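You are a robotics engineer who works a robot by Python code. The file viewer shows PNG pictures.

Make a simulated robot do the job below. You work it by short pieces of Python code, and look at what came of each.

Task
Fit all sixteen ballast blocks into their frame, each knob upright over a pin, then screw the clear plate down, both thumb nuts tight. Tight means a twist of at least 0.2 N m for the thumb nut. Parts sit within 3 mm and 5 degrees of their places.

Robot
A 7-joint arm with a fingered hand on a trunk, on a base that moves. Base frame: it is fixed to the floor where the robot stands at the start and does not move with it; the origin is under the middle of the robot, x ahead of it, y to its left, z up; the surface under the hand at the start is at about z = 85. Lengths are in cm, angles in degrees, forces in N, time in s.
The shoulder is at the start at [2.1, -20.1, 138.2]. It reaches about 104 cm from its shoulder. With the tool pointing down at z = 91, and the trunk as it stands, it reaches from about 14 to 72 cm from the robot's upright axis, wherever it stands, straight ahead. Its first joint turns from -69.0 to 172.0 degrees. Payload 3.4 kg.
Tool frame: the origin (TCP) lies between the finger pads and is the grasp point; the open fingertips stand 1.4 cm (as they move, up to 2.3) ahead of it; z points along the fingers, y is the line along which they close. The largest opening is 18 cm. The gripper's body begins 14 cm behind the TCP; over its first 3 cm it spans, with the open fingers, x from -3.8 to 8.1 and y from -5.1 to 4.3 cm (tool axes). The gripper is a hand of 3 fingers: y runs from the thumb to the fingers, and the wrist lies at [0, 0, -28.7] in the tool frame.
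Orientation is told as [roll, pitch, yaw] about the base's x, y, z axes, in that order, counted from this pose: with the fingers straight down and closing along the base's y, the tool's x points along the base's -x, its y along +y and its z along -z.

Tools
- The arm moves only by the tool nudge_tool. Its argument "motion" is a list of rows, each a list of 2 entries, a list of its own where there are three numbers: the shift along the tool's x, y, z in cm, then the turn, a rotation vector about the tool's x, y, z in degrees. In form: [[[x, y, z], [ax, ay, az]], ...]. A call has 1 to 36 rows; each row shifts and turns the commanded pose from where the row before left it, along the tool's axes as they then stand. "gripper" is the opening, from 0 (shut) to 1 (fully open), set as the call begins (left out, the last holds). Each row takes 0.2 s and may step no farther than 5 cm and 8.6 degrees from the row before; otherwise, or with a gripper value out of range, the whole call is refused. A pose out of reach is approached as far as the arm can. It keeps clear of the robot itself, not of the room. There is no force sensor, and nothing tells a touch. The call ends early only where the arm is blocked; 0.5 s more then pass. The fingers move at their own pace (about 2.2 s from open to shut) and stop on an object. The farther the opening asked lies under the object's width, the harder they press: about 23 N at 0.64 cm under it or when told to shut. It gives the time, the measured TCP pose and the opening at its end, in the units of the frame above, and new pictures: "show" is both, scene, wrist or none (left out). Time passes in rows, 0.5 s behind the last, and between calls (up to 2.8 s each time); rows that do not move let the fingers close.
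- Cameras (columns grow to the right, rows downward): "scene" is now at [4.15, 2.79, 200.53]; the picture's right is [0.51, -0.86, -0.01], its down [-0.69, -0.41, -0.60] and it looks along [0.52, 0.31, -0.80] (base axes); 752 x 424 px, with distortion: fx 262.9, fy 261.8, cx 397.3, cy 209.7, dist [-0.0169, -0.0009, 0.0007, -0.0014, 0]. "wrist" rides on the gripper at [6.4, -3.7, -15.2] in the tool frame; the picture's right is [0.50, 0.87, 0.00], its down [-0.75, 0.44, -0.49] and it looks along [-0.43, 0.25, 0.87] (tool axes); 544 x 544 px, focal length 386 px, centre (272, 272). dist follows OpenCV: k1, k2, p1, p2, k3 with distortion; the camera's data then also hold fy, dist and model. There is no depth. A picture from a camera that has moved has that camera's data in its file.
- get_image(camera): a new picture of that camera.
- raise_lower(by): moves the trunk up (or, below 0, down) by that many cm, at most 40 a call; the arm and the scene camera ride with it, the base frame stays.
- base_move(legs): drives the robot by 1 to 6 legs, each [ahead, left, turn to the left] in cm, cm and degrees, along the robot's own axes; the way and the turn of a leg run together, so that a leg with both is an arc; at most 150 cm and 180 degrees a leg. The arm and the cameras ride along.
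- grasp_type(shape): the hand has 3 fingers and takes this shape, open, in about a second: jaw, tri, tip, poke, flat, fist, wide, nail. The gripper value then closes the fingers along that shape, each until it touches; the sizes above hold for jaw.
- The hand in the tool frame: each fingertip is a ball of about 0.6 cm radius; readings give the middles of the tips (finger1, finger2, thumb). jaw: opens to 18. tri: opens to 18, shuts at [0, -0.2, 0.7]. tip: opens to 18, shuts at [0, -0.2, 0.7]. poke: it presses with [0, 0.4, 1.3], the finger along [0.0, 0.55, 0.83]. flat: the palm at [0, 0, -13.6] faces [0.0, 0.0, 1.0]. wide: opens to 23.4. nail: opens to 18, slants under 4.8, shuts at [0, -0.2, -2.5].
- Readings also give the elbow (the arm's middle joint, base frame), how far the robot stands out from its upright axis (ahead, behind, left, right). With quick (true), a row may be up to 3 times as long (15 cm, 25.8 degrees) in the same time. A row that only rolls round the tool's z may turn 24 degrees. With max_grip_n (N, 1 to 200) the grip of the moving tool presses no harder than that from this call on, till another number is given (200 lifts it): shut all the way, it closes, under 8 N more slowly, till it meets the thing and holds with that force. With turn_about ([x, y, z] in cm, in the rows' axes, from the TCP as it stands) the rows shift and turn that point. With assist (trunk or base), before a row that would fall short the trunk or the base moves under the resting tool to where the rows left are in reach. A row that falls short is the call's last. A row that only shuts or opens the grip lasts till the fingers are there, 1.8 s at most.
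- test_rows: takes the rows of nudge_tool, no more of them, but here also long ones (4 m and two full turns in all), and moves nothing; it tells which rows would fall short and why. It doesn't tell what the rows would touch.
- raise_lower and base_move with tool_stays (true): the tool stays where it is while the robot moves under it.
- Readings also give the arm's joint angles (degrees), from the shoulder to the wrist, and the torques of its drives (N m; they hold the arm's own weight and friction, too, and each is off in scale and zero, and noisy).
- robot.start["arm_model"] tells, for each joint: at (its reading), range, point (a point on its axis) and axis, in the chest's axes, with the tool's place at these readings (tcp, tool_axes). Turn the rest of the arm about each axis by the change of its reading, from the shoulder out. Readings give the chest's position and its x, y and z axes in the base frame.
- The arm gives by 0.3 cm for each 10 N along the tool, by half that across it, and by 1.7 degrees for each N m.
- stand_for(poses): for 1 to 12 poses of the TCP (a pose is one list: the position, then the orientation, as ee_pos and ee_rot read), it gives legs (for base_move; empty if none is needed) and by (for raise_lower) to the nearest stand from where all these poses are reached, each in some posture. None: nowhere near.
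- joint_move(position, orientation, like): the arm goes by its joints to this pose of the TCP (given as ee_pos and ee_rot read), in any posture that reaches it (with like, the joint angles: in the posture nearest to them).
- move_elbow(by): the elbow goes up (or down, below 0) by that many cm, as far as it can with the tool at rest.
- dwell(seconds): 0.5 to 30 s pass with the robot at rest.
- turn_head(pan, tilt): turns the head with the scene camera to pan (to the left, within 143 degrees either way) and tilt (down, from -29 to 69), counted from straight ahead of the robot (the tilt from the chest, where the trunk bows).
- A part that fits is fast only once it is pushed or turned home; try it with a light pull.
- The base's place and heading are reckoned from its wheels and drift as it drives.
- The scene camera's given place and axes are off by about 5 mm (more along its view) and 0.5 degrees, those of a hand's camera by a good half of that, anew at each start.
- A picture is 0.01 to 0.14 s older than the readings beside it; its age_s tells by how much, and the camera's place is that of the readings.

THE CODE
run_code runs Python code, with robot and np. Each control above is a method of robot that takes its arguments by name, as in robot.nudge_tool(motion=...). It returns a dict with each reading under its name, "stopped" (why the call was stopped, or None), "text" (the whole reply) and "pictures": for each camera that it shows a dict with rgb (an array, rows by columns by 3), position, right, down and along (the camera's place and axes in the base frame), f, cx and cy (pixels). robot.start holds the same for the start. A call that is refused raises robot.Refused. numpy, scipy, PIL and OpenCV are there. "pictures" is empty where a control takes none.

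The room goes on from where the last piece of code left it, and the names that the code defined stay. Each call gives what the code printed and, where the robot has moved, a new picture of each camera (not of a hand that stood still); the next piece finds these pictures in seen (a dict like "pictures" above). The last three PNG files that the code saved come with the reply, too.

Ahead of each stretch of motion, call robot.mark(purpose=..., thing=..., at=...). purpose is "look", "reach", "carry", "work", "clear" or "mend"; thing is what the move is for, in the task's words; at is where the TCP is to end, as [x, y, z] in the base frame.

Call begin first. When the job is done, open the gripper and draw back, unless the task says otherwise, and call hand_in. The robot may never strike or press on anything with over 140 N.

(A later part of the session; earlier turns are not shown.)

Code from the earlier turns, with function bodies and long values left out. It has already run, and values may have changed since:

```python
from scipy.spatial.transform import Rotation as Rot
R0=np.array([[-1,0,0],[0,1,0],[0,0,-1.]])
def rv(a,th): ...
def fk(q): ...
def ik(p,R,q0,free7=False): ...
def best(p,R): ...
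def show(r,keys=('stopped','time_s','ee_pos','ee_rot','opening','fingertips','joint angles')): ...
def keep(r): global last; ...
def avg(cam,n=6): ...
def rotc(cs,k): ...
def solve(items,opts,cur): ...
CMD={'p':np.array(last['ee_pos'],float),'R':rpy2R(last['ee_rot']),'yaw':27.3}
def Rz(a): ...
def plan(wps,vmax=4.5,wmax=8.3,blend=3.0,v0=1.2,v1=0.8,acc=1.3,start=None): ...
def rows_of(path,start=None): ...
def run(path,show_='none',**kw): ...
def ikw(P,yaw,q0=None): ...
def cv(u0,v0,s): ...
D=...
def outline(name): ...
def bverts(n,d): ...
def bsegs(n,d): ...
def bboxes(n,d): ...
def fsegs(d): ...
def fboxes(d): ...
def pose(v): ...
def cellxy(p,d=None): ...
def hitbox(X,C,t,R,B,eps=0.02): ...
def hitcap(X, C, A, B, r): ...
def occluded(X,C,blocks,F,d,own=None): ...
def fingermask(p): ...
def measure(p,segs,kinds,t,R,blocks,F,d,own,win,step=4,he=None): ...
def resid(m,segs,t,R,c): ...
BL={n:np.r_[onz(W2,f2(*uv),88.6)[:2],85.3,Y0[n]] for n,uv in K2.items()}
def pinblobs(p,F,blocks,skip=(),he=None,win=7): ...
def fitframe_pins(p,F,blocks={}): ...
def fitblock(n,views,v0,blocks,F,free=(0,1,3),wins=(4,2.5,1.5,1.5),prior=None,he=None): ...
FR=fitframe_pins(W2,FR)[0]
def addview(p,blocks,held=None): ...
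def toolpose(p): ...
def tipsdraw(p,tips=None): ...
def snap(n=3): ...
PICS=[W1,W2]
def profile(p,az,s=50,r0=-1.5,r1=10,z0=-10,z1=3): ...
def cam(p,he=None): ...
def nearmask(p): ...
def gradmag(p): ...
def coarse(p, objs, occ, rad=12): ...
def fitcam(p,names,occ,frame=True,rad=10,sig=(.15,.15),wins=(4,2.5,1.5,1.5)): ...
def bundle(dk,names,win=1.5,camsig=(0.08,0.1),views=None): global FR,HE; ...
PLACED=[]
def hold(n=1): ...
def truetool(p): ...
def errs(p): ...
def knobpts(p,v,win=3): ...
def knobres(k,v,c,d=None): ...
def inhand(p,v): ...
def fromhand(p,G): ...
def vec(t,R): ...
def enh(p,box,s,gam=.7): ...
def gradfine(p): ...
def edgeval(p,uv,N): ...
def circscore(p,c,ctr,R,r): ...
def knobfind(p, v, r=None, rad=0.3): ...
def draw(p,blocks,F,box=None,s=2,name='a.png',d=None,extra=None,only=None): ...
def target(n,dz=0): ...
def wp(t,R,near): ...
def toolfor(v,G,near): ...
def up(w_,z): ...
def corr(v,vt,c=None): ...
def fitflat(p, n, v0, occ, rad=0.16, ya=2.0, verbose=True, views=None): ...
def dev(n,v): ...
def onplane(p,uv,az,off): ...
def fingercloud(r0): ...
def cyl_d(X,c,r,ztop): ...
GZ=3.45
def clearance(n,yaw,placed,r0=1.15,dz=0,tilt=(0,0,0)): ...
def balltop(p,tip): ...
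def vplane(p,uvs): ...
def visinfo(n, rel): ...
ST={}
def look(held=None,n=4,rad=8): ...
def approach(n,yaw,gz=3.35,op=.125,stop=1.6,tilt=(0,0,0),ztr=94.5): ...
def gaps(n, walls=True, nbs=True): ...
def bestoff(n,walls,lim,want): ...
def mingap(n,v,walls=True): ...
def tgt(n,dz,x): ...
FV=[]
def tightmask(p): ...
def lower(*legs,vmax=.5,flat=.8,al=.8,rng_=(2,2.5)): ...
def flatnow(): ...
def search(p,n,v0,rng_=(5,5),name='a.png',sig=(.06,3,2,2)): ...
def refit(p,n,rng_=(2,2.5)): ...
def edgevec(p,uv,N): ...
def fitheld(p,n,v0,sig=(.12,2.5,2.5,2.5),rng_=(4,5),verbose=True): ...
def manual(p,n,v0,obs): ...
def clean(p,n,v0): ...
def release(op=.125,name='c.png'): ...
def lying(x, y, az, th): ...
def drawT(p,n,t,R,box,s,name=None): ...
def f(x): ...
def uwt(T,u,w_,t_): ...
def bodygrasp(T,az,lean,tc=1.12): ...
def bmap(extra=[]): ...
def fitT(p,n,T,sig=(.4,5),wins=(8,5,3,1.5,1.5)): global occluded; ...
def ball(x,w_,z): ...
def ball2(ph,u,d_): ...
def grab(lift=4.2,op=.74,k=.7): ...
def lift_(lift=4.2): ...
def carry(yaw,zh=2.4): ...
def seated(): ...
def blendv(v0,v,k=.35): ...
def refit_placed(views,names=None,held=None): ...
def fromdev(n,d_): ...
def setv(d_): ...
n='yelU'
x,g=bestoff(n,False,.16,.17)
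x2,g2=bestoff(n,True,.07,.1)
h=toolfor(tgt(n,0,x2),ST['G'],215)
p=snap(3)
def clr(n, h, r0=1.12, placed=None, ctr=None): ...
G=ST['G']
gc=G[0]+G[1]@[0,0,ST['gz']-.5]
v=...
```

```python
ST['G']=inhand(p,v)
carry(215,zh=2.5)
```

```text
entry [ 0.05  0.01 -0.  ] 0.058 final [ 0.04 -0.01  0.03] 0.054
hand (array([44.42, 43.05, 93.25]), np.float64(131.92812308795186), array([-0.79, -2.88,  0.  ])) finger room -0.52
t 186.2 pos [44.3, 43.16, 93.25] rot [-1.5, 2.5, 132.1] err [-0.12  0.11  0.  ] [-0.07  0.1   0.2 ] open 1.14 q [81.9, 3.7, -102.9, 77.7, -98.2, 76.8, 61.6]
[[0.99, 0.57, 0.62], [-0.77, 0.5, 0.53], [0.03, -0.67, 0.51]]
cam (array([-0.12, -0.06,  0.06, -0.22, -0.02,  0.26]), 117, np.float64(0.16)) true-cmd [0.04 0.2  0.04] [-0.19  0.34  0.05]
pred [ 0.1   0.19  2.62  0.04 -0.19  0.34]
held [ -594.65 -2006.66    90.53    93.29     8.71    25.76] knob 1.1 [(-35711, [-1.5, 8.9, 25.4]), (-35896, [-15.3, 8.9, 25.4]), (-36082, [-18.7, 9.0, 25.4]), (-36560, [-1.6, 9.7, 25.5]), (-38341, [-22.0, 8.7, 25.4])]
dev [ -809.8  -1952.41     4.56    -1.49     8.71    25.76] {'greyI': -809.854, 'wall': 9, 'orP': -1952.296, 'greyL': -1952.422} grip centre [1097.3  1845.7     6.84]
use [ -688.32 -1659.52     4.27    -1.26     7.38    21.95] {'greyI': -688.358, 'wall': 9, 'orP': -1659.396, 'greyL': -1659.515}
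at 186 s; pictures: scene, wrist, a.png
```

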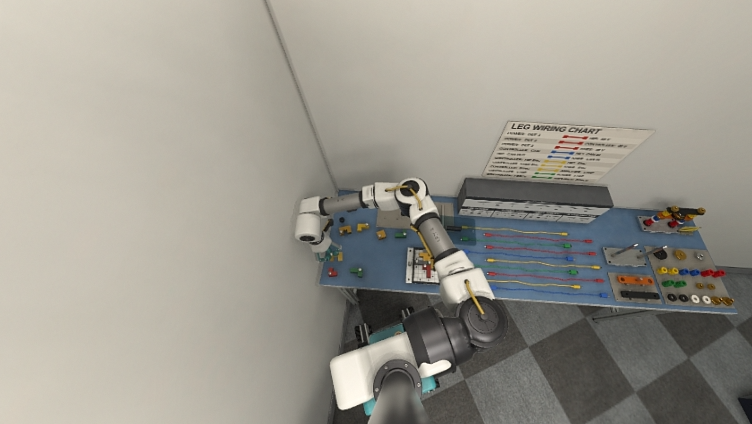

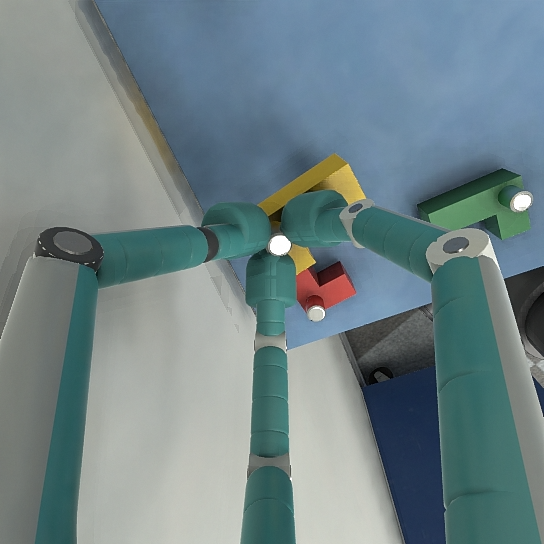

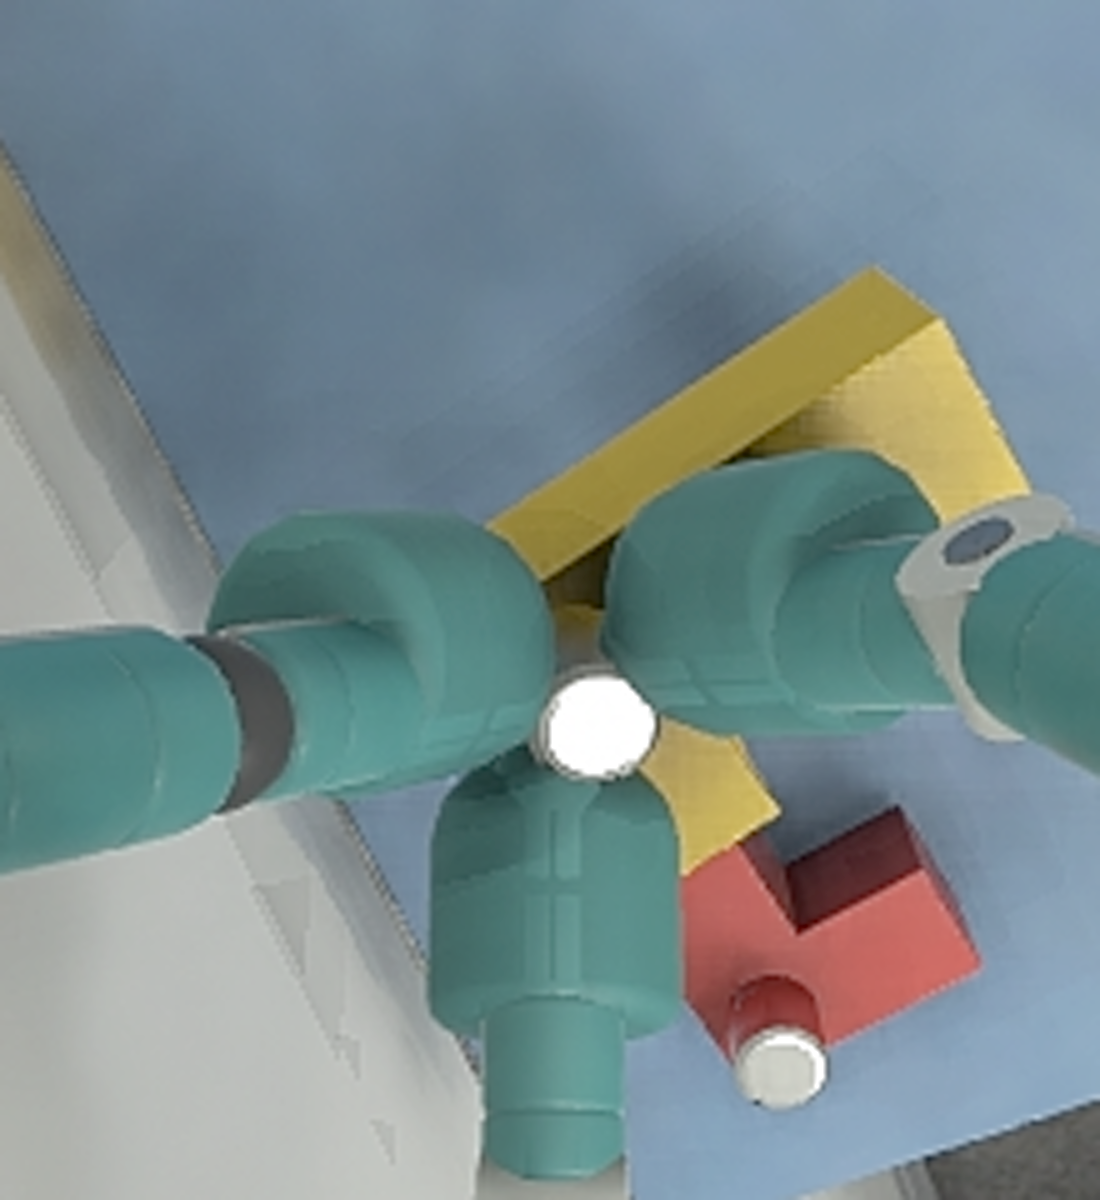

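```python
p=ST['p']; n='yelU'; p['dv']=np.array([-0.12,-0.06,0.06,-0.22,-0.02,0.26])
t,R=truetool(p); Rb=Rot.from_rotvec([7.5,-7,0],degrees=True).as_matrix()@Rz(14.3)
v0=np.r_[t+R@np.array([.11,.26,.58])-Rb@[0,0,2.85],14.3,7.5,-7]
vh=fitheld(p,n,v0,rng_=(1,2.5)); G=inhand(p,vh); print(G[0]+G[1]@[0,0,2.85]); 
hh=toolfor(tgt(n,0,x2),G,215); print(hh)
draw(p,{n:vh},FR,(160,380,100,340),5,'b.png')
assert np.linalg.norm(hh[0][:2]-target(n)[:2])<1
ST['G']=G
_run=run
def carry(yaw,zh=2.4):
    n=ST['n']; x,g=bestoff(n,False,.16,.17); x2,g2=bestoff(n,True,.07,.1); ST.update(x=x,x2=x2); print('entry',x,round(g,3),'final',x2,round(g2,3))
    h=toolfor(tgt(n,zh,x),ST['G'],yaw); c=wp(CMD['p'],CMD['R'],CMD['yaw']); d_=h[0]-c[0]; zt=95.9
    assert np.linalg.norm(h[0][:2]-target(n)[:2])<1.2 and abs(h[1]-yaw)<15 and np.linalg.norm(h[2])<20
    print('hand',h,'finger room',round(clearance(n,h[1],PLACED,1.12,ST['gz']-3.3,h[2]),2))
    a=(np.r_[c[0][:2]+d_[:2]/np.linalg.norm(d_[:2])*1.0,zt],c[1]+np.clip(h[1]-c[1],-4,4),c[2])
    r=run(plan([a,up(h,zt),h],blend=2,vmax=4,v0=.8,v1=.35,acc=.9)); print(r['fingertips'])
    p=look(n); ST['p']=p; refit(p,n,(4,3.75))
carry(215,zh=2.5)
```

```text
held [44.71 43.33 89.93 14.69  7.57 -6.56] knob 8.6 [(615, [0.4, 0.1, 0.4]), (615, [0.4, 0.1, 0.4]), (614, [0.4, -0.1, 0.8]), (614, [0.4, 0.2, 0.7]), (614, [0.4, 0.2, 0.6])]
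[0.14 0.27 0.55]
(array([49.56,  6.57, 89.32]), np.float64(212.32773709675757), array([-5.41, -7.74,  0.  ]))
entry [ 0.05  0.01 -0.  ] 0.058 final [ 0.04 -0.01  0.03] 0.054
hand (array([49.57,  6.58, 91.82]), np.float64(212.28866568709472), array([-5.41, -7.74,  0.  ])) finger room -0.19
t 189.8 pos [49.61, 6.54, 91.71] rot [8.7, 3.5, -147.3] err [ 0.04 -0.04 -0.11] [-0.05  0.12  0.14] open 1.04 q [92.8, 50.1, -123.3, 124.1, -113.6, 71.1, -15.0]
[[0.99, 0.57, 0.62], [-0.85, 0.63, 0.6], [-0.01, -0.7, 0.62]]
cam (array([-0.01, -0.  , -0.11,  0.08, -0.07,  0.11]), 543, np.float64(0.25)) true-cmd [ 0.09 -0.17 -0.07] [-0.01  0.13  0.02]
pred [ 0.12 -0.17  2.43  0.02 -0.01  0.13]
held [49.96  6.24 88.45 95.69 -0.75  0.15] knob 6.5 [(552, [0.9, -0.7, 0.0]), (552, [0.9, -0.9, -0.7]), (551, [0.8, -0.9, -0.7]), (550, [1.0, -0.8, -0.8]), (550, [0.7, -0.7, -0.0])]
dev [ 0.09 -0.14  2.47  0.91 -0.75  0.15] {'greyI': 0.103, 'wall': -0.038, 'orP': -0.018, 'greyL': 0.004} grip centre [0.15 0.21 0.5 ]
use [ 0.11 -0.16  2.45  0.33 -0.27  0.14] {'greyI': 0.129, 'wall': -0.03, 'orP': -0.01, 'greyL': -0.043}
at 190 s; pictures: scene, wrist, b.png, a.png
```

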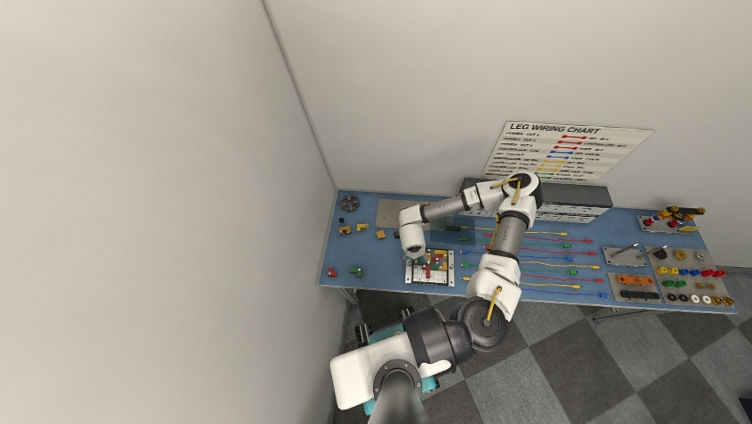

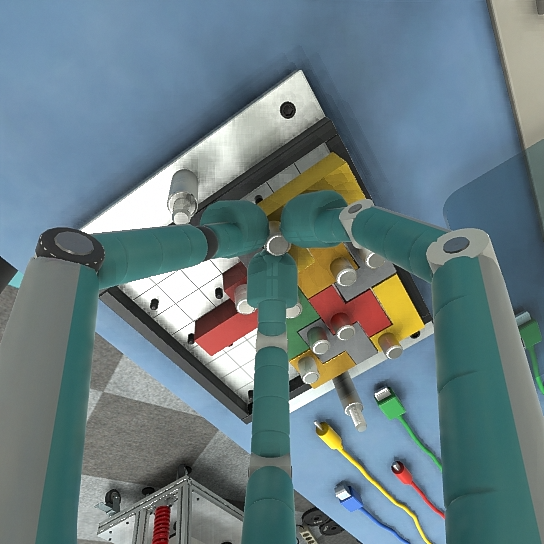

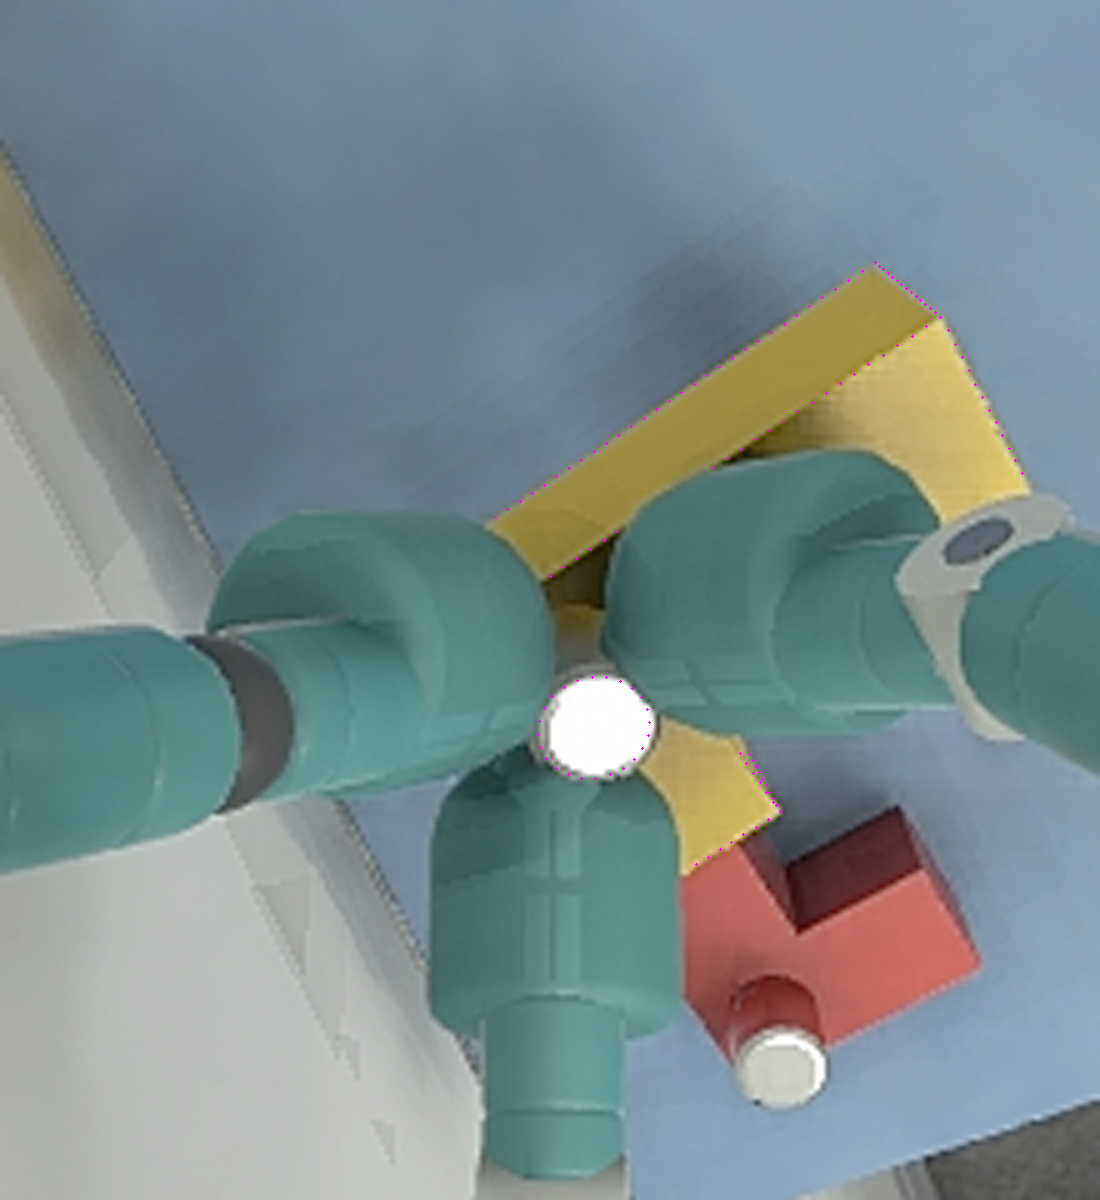

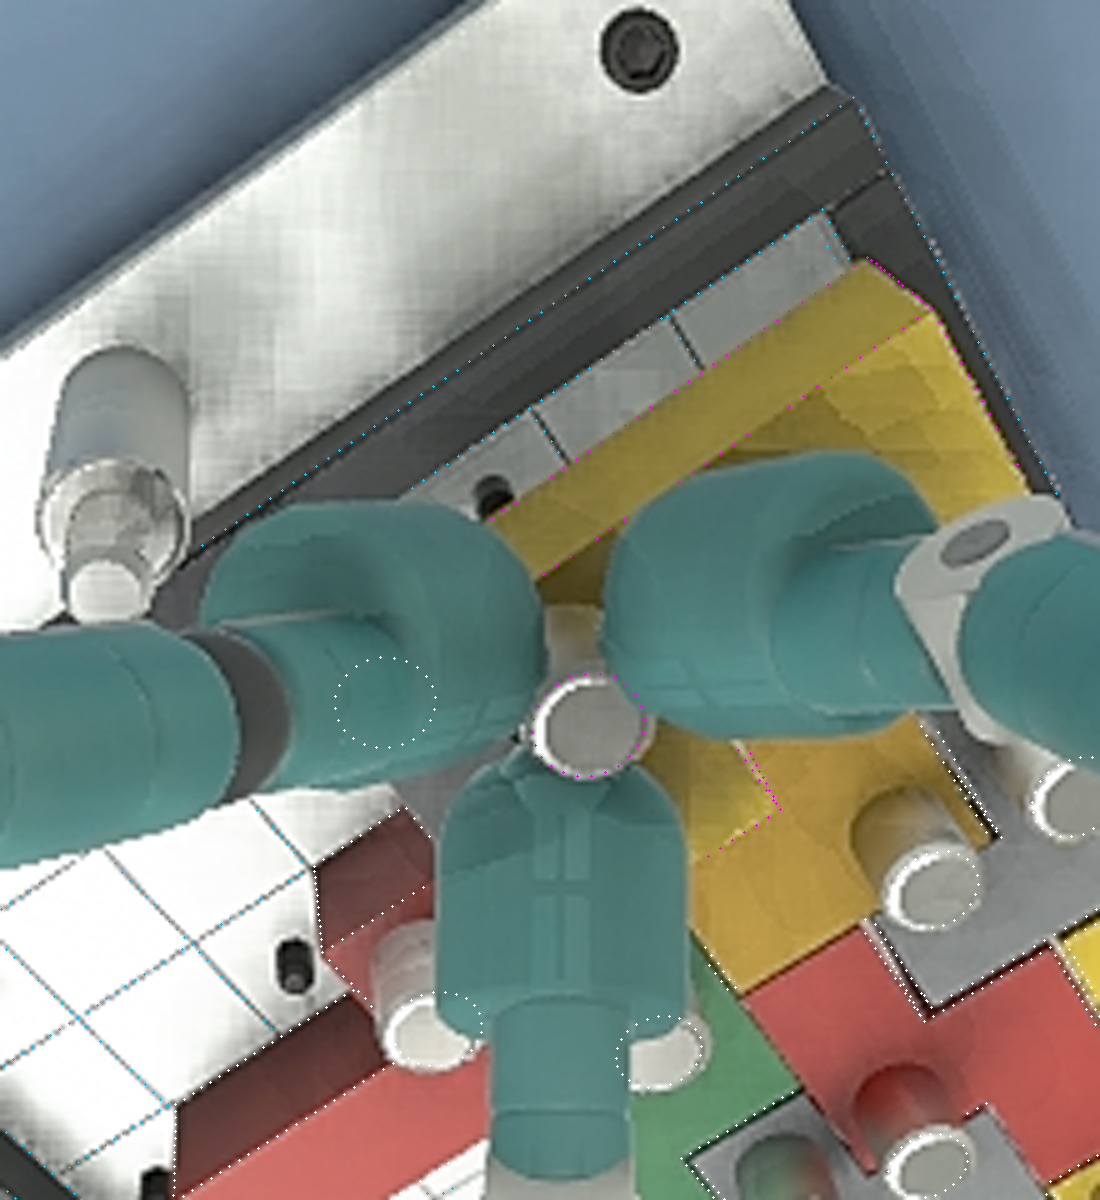

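```python
setv([.095,-.145,2.46,.75,-.6,.1])
xe=np.array([.045,.04,0]); print(mingap(n,tgt(n,0,xe),False))
lower((2.12,xe),al=.85,vmax=.4,flat=1.2,rng_=(1,1.25))
```

```text
{'greyI': 0.109, 'wall': -0.035, 'orP': -0.015, 'greyL': -0.011}
{'greyI': 0.062, 'orP': 0.06, 'greyL': 0.137}
t 190.6 pos [49.59, 6.68, 91.45] rot [8.8, 3.7, -147.9] err [ 0.06 -0.07 -0.02] [-0.03 -0.1   0.28] open 1.05 q [92.3, 49.6, -123.2, 124.0, -114.2, 71.2, -13.8]
cam (array([ 0.03,  0.09, -0.11,  0.07, -0.12,  0.09]), 536, np.float64(0.28)) true-cmd [ 0.1  -0.07  0.05] [ 0.16 -0.19  0.24]
pred [ 0.1   0.12  2.23  0.22 -0.43 -0.21]
held [49.94  6.51 88.26 95.19 -0.85 -0.21] knob 6.6 [(584, [0.2, -0.4, -0.0]), (584, [0.2, -0.4, -0.0]), (584, [0.4, -0.2, -0.0]), (583, [0.4, -0.4, -0.3]), (582, [0.4, -0.2, -0.3])]
dev [ 0.1   0.14  2.28  0.42 -0.85 -0.21] {'greyI': 0.115, 'wall': -0.076, 'orP': -0.001, 'greyL': 0.256} grip centre [0.17 0.19 0.46]
use [ 0.1   0.12  2.25  0.29 -0.58 -0.21] {'greyI': 0.117, 'wall': -0.052, 'orP': 0.003, 'greyL': 0.236}
at 191 s; pictures: scene, wrist, a.png
```

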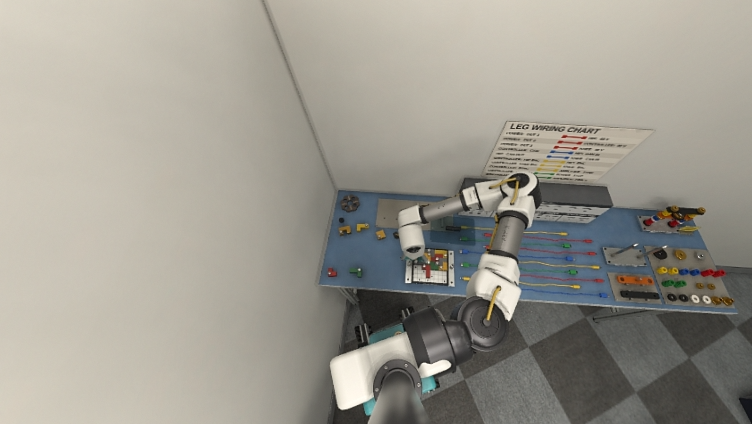

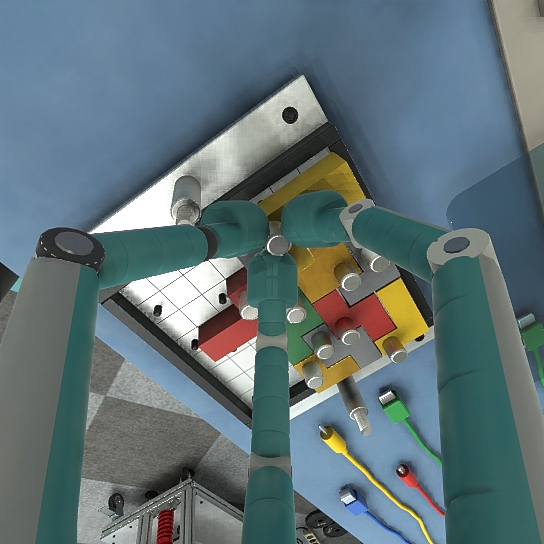

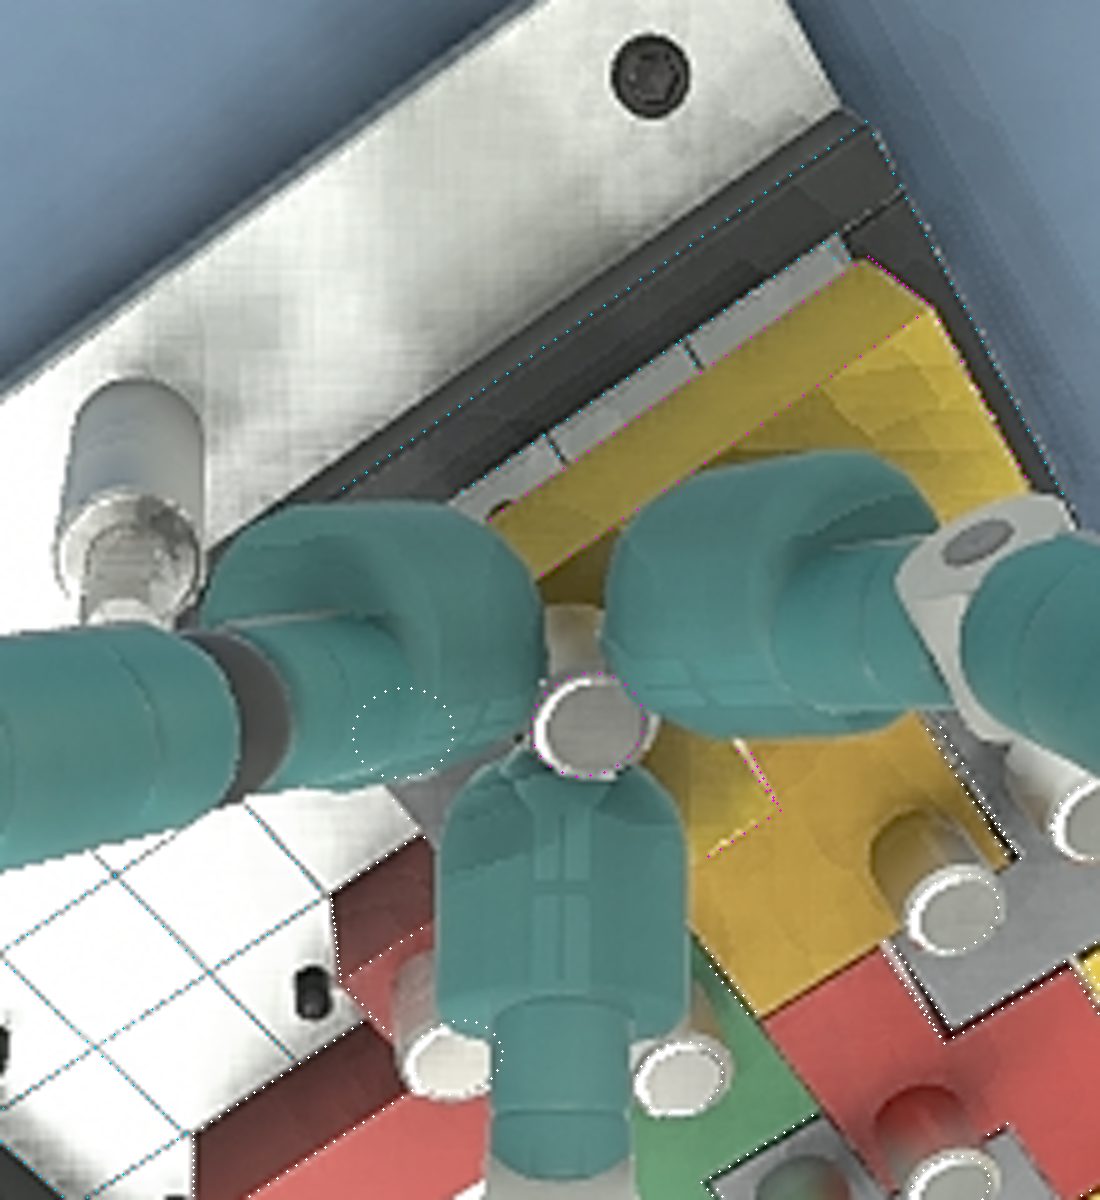

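```python
refit_placed([PICS[-1],PICS[-2]]+FV[-2:],['orP','greyL','greyI','redS','yelL2'],held=None)
x,g=bestoff(n,False,.16,.17); x2,g2=bestoff(n,True,.07,.1); print(x,g,x2,g2)
```

```text
orP [ 0.04 -0.09  0.34] -> [ 0.02 -0.08  0.06] 263
greyL [ 0.06 -0.   -0.1 ] -> [ 0.05 -0.01 -0.11] 326
greyI [0.07 0.05 0.12] -> [ 0.09  0.06 -0.85] 154
redS [-0.03 -0.03 -0.56] -> [ 0.02 -0.05  0.51] 278
yelL2 [ 0.01 -0.08 -0.77] -> [-0.03 -0.02 -0.22] 451
[ 0.06  0.01 -0.31] 0.0546982058162052 [ 0.04 -0.   -0.19] 0.03901348258561421
at 191 s; pictures: none, as the robot has not moved
```

```python
BL['greyI']=fromdev('greyI',np.array([.07,.05,0,0.0]))[:4]; BL['redS']=fromdev('redS',np.array([0,-.04,0,0.0]))[:4]
xe=np.array([.04,.04,-.1]); xf=np.array([.03,0,-.1])
lower((2.1,xe),(1.7,xe),(1.3,xf),al=.85,vmax=.35,flat=1.2,rng_=(1,1.25))
```

```text
t 192.0 pos [49.64, 6.73, 90.47] rot [8.5, 3.5, -148.4] err [ 0.15  0.12 -0.06] [0.12 0.23 0.19] open 1.04 q [91.1, 49.4, -123.3, 123.0, -114.9, 70.4, -13.4]
cam (array([ 0.1 , -0.04, -0.02,  0.06, -0.2 ,  0.07]), 540, np.float64(0.28)) true-cmd [0.18 0.02 0.02] [0.23 0.03 0.12]
pred [ 0.11  0.08  1.27 -0.22 -0.51  0.02]
held [49.99  6.38 87.18 94.66 -1.4  -0.45] knob 6.8 [(525, [0.1, -0.9, -0.5]), (525, [-0.3, -0.9, 0.5]), (523, [0.1, -0.6, -0.5]), (523, [-0.4, -0.7, 0.5]), (523, [-0.4, -0.7, 0.5])]
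dev [ 0.13  0.    1.2  -0.11 -1.4  -0.45] {'greyI': 0.152, 'wall': -0.038, 'orP': -0.021, 'greyL': 0.096} grip centre [0.13 0.23 0.57]
use [ 0.12  0.05  1.25 -0.18 -0.82 -0.14] {'greyI': 0.136, 'wall': -0.027, 'orP': -0.007, 'greyL': 0.139}
at 192 s; pictures: scene, wrist, a.png
```

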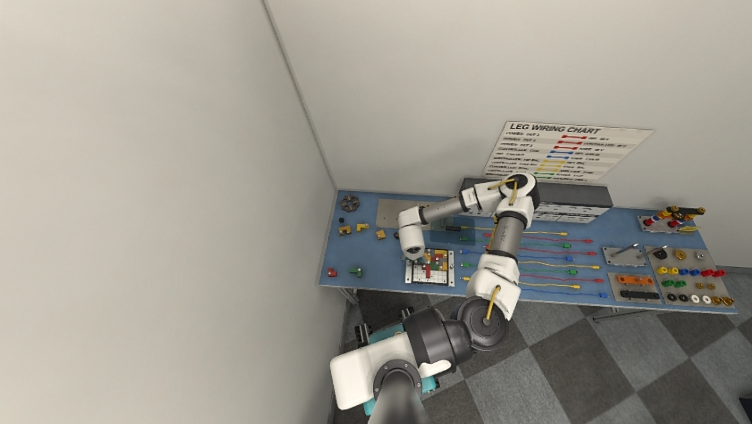

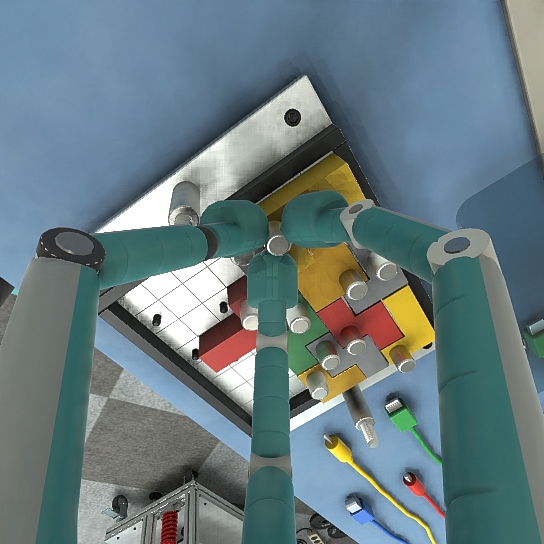

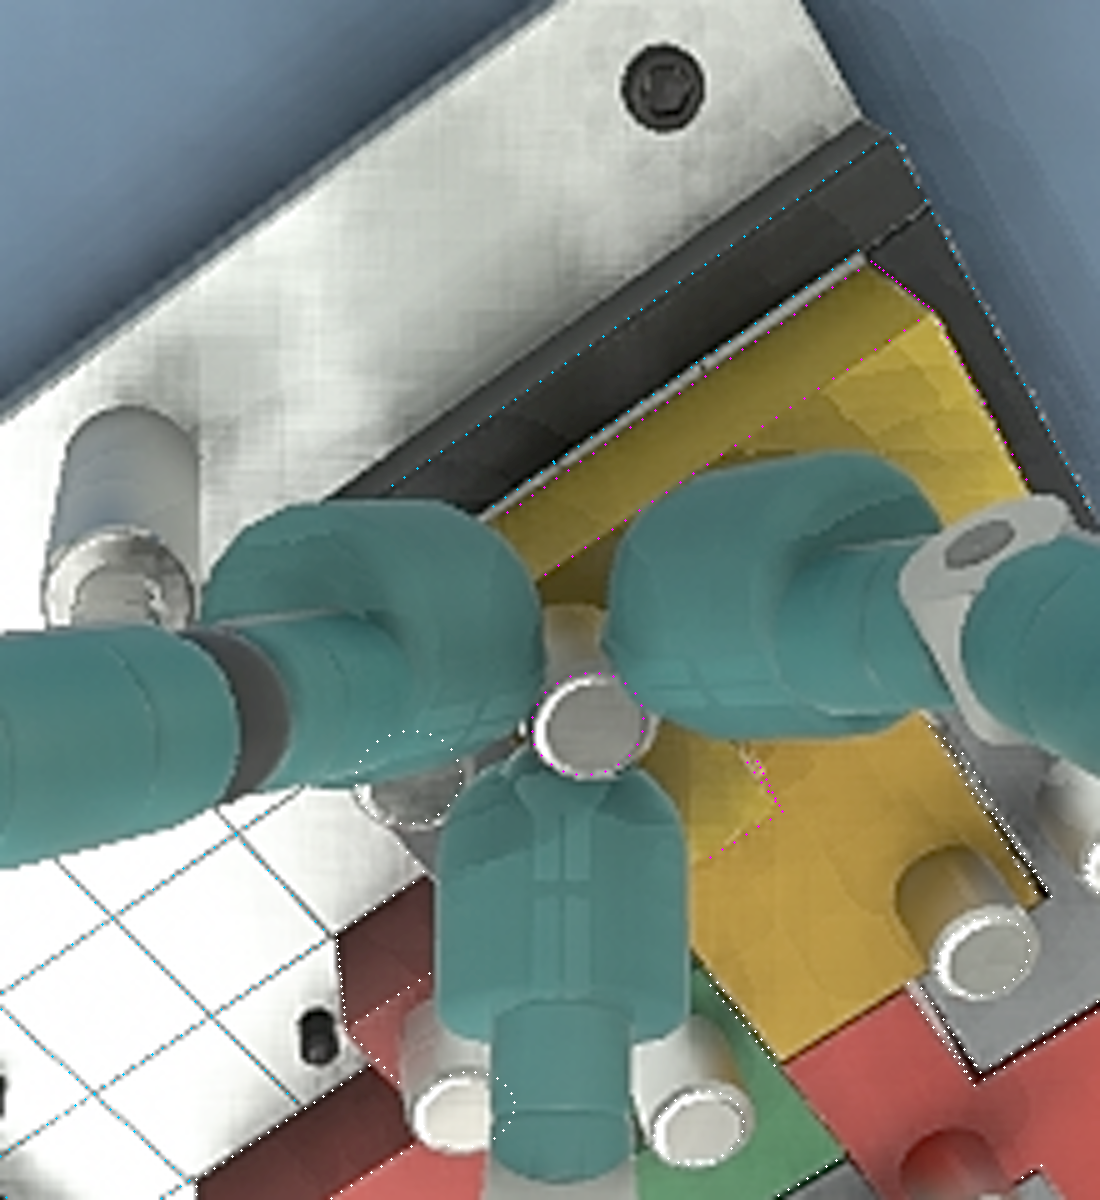

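```python
xf=np.array([.0,0,-.1])
lower((1.22,xf),(.6,xf),al=1,vmax=.35,flat=1.5,rng_=(1,1.25))
print(clr(n,wp(*truetool(ST['p']),CMD['yaw']),1.1,ctr=[.13,.22,.55]), last['fingertips'])
```

```text
t 193.2 pos [49.43, 6.46, 89.86] rot [8.5, 3.5, -148.4] err [ 0.06 -0.09 -0.02] [0.12 0.23 0.1 ] open 1.1 q [90.3, 49.3, -123.5, 122.7, -115.8, 70.0, -13.2]
cam (array([ 0.03,  0.08, -0.09,  0.03, -0.2 ,  0.11]), 547, np.float64(0.28)) true-cmd [ 0.2  -0.07  0.01] [ 0.26 -0.    0.03]
pred [ 0.01 -0.08  0.59 -0.19 -0.79 -0.18]
held [49.89  6.32 86.55 95.18  0.15  0.  ] knob 6.7 [(299, [0.6, 0.9, 0.2]), (296, [1.3, 1.7, -0.3]), (287, [0.7, -3.7, -0.0]), (276, [-0.5, -2.4, -0.3]), (276, [-0.8, -2.7, 0.0])]
dev [ 0.03 -0.05  0.57  0.41  0.15  0.  ] {'greyI': 0.048, 'wall': 0.048, 'orP': 0.063, 'greyL': 0.065} grip centre [0.15 0.24 0.55]
use [ 0.02 -0.07  0.58  0.02 -0.46 -0.12] {'greyI': 0.045, 'wall': 0.075, 'orP': 0.089, 'greyL': 0.026}
{'f2-greyI': np.float64(0.06), 'th-greyI': np.float64(0.0), 'th-post': np.float64(-0.0)} [[1.06, 0.68, 0.71], [-0.85, 0.63, 0.6], [-0.04, -0.61, 0.48]]
at 193 s; pictures: scene, wrist, a.png
```

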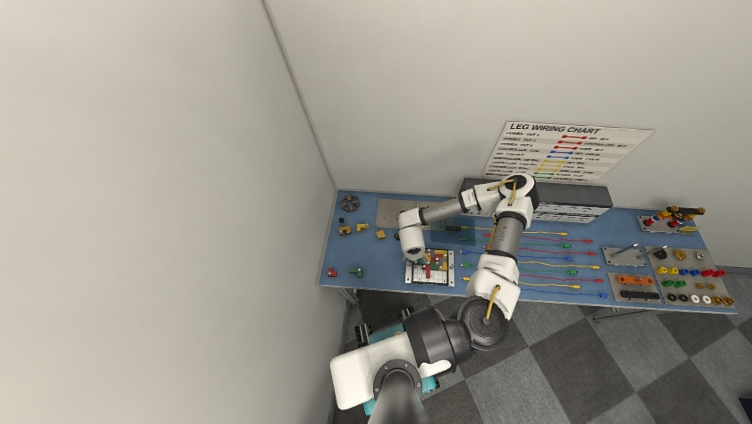

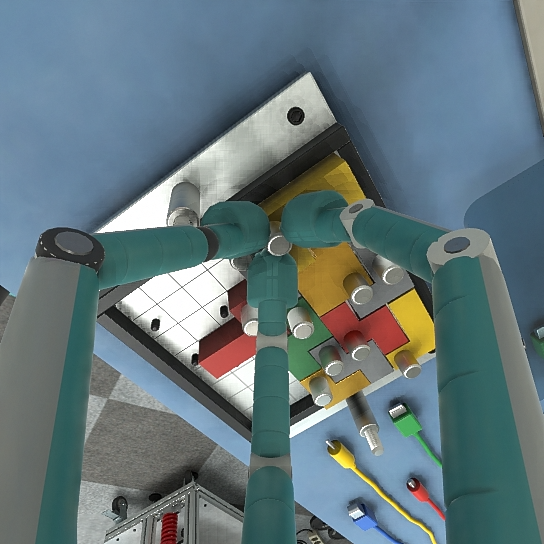

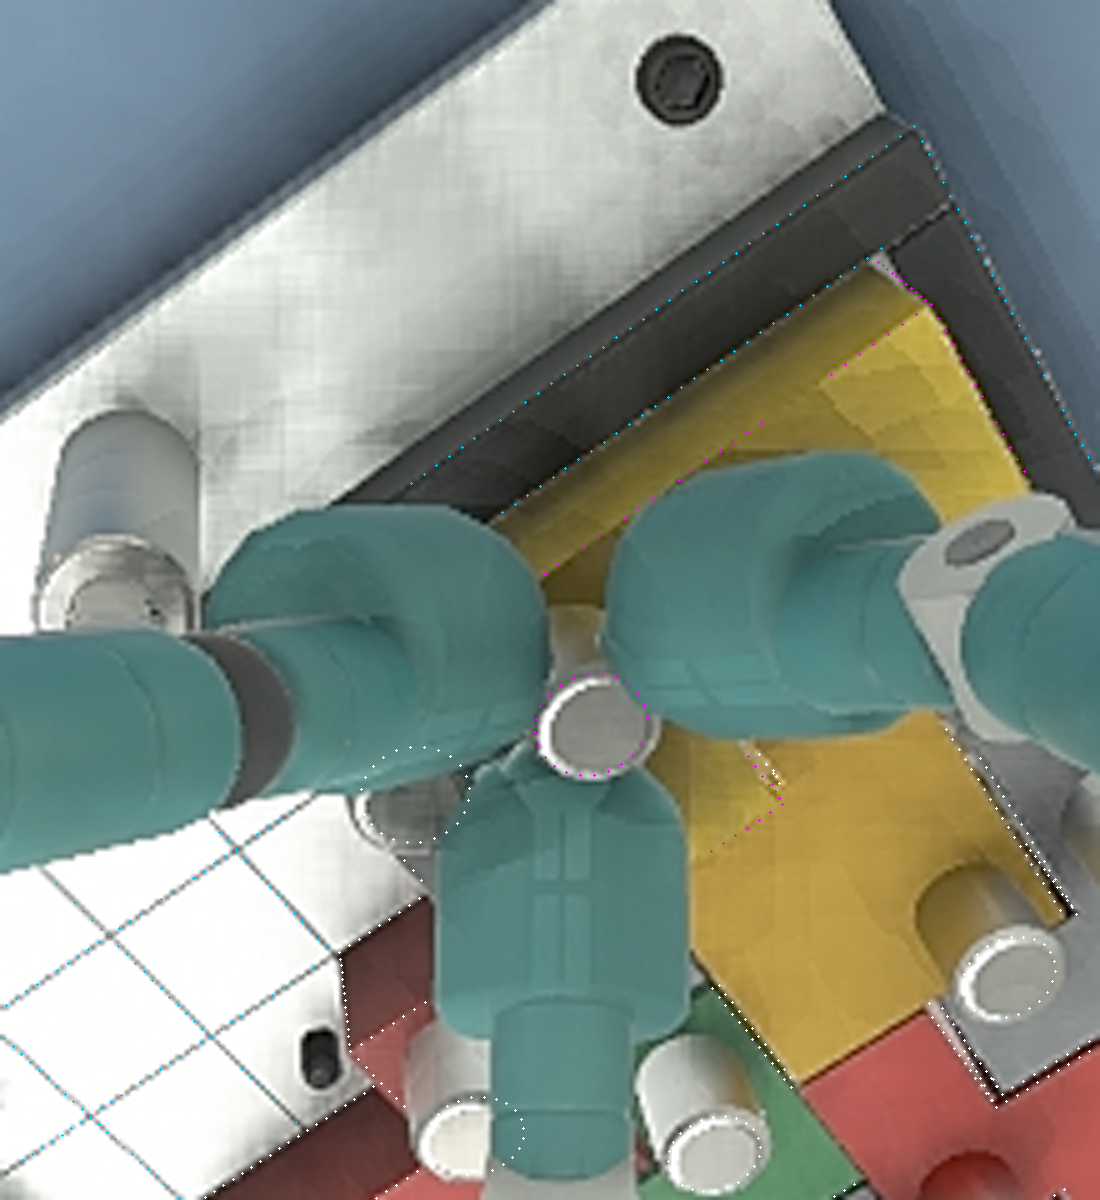

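```python
def sink(dz,dR,dxy=(0,0),gc=None,vmax=.3):
    G=ST['G']; gc=G[0]+G[1]@[0,0,ST['gz']-.5] if gc is None else np.array(gc)
    R=Rot.from_rotvec(dR,degrees=True).as_matrix()@CMD['R']; c=CMD['p']+CMD['R']@gc+np.r_[dxy,-dz]
    run(plan([wp(c-R@gc,R,CMD['yaw'])],vmax=vmax,wmax=2,v0=.25,v1=.2,acc=.2,blend=.1))
sink(.56,[2.2,3.2,0],(0,.04))
p=look(n); ST['p']=p; search(p,n,np.r_[tgt(n,0.03,[.02,-.03,0]),0,0],(1,1.25)); print(last['fingertips']); seated()
```

```text
t 194.1 pos [49.46, 6.59, 89.39] rot [4.9, 1.8, -148.5] err [0.06 0.02 0.05] [0.1  0.35 0.17] open 1.05 q [90.0, 52.1, -123.4, 121.0, -113.0, 66.0, -18.5]
cam (array([ 0.08,  0.03, -0.04,  0.03, -0.1 ,  0.04]), 568, np.float64(0.28)) true-cmd [ 0.12 -0.01  0.05] [0.23 0.13 0.06]
held [49.74  6.36 86.01 94.85  0.2   0.96] knob 6.9 [(211, [0.1, 0.2, 1.0]), (211, [0.1, 0.2, 1.0]), (211, [0.0, 0.3, 1.1]), (211, [0.0, -0.0, 0.1]), (210, [0.4, 0.4, 0.4])]
dev [-0.12 -0.    0.04  0.07  0.2   0.96] {'greyI': -0.093, 'wall': 0.093, 'orP': -0.034, 'greyL': 0.099} grip centre [0.1  0.27 0.56]
[[0.99, 0.7, 0.51], [-0.85, 0.63, 0.6], [-0.05, -0.65, 0.62]]
seated
at 194 s; pictures: scene, wrist, a.png
```

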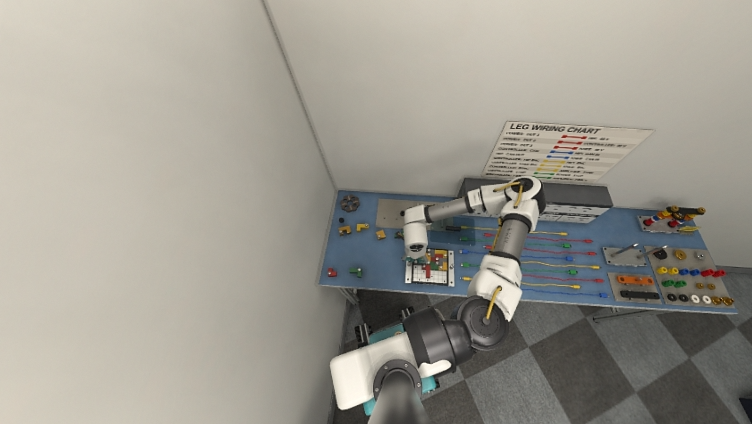

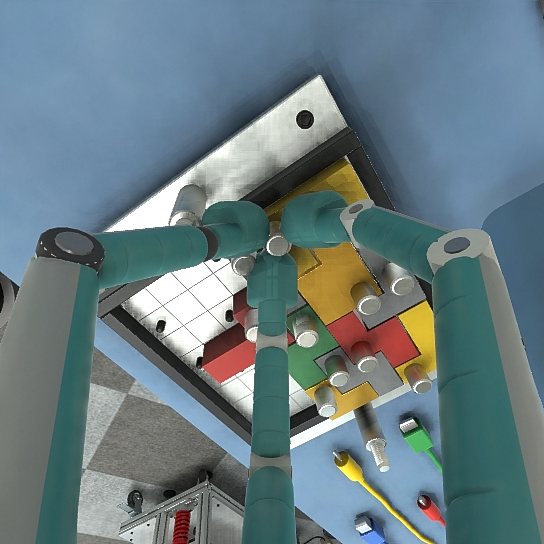

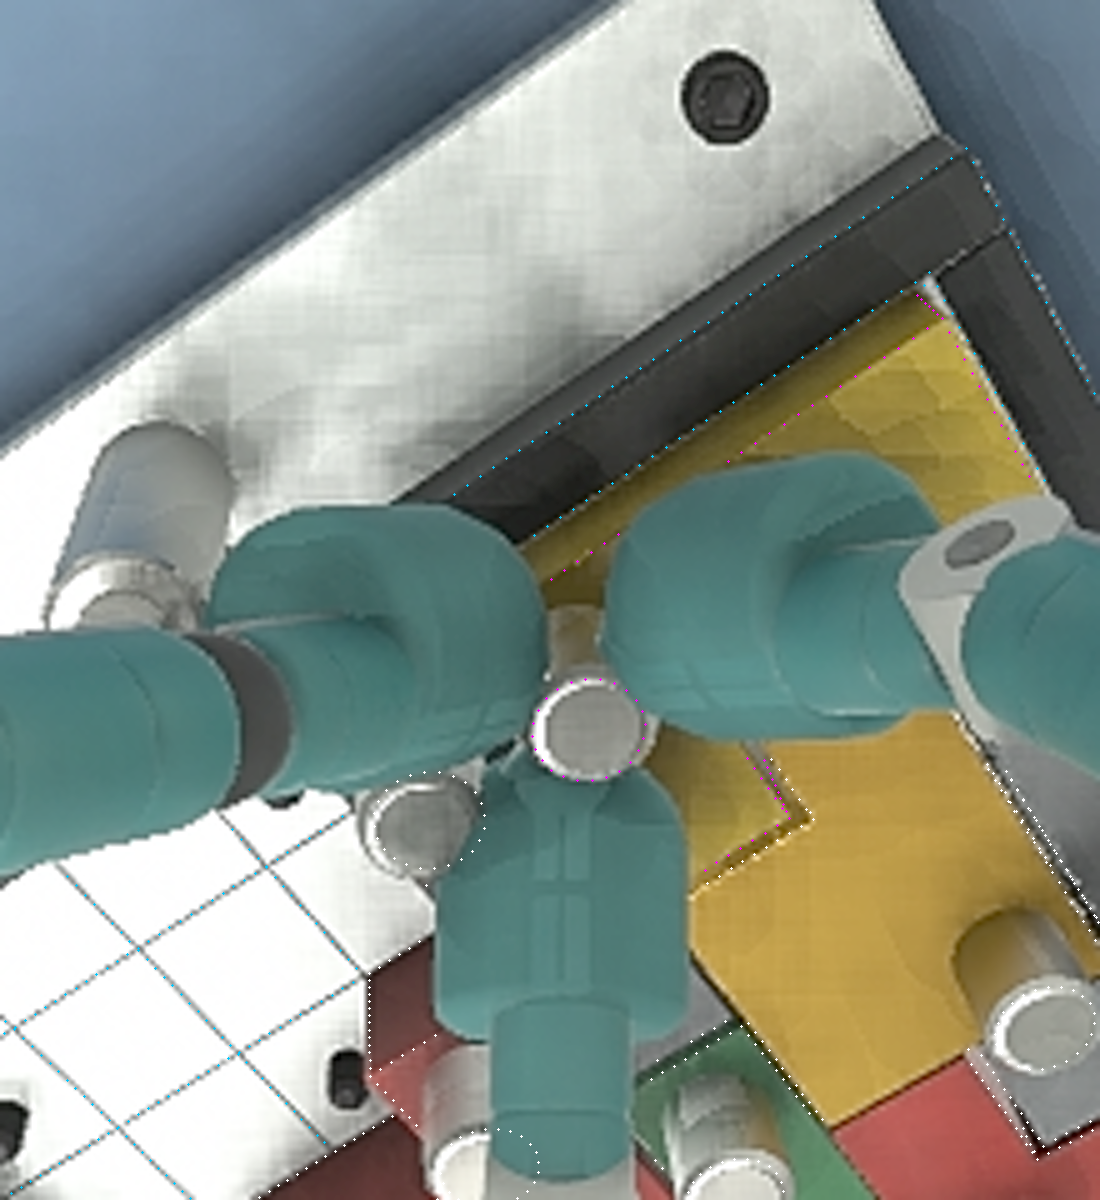

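```python
release(op=.112)
approach('orU',122,gz=3.3,tilt=(0,0,0))
```

```text
flat [-0.03 -0.01  0.    0.02] 75 {'greyI': -0.005, 'wall': 0.106, 'orP': 0.052, 'greyL': 0.087}
t 195.6 pos [49.51, 6.62, 89.39] rot [4.9, 1.8, -148.5] err [0.11 0.05 0.05] [0.1  0.35 0.17] open 2.05 q [90.0, 52.1, -123.4, 120.9, -112.9, 66.0, -18.6]
cam (array([ 0.03,  0.06,  0.05,  0.03, -0.07,  0.1 ]), 597, np.float64(0.26)) true-cmd [0.18 0.02 0.05] [0.27 0.15 0.02]
placed [ 0.09  0.03  0.   -0.2 ] 58 {'greyI': 0.11, 'wall': -0.001, 'orP': 0.019, 'greyL': 0.113}
t 199.4 pos [57.01, 42.79, 89.95] rot [0.0, -0.1, 121.9] err [ 0.07 -0.02 -0.13] [ 0.08  0.05 -0.1 ] open 2.26 q [79.9, 6.5, -105.2, 58.2, -90.5, 70.9, 48.7]
cam (array([-0.28,  0.04,  0.06,  0.01,  0.19,  0.09]), 243, np.float64(0.21)) true-cmd [-0.03  0.16 -0.09] [-0.32  0.05 -0.14]
block moved by [ 0.01  0.02  0.   -0.19] 240
to go [ 0.04 -0.15 -1.51]
at 199 s; pictures: scene, wrist, c.png, a.png
```

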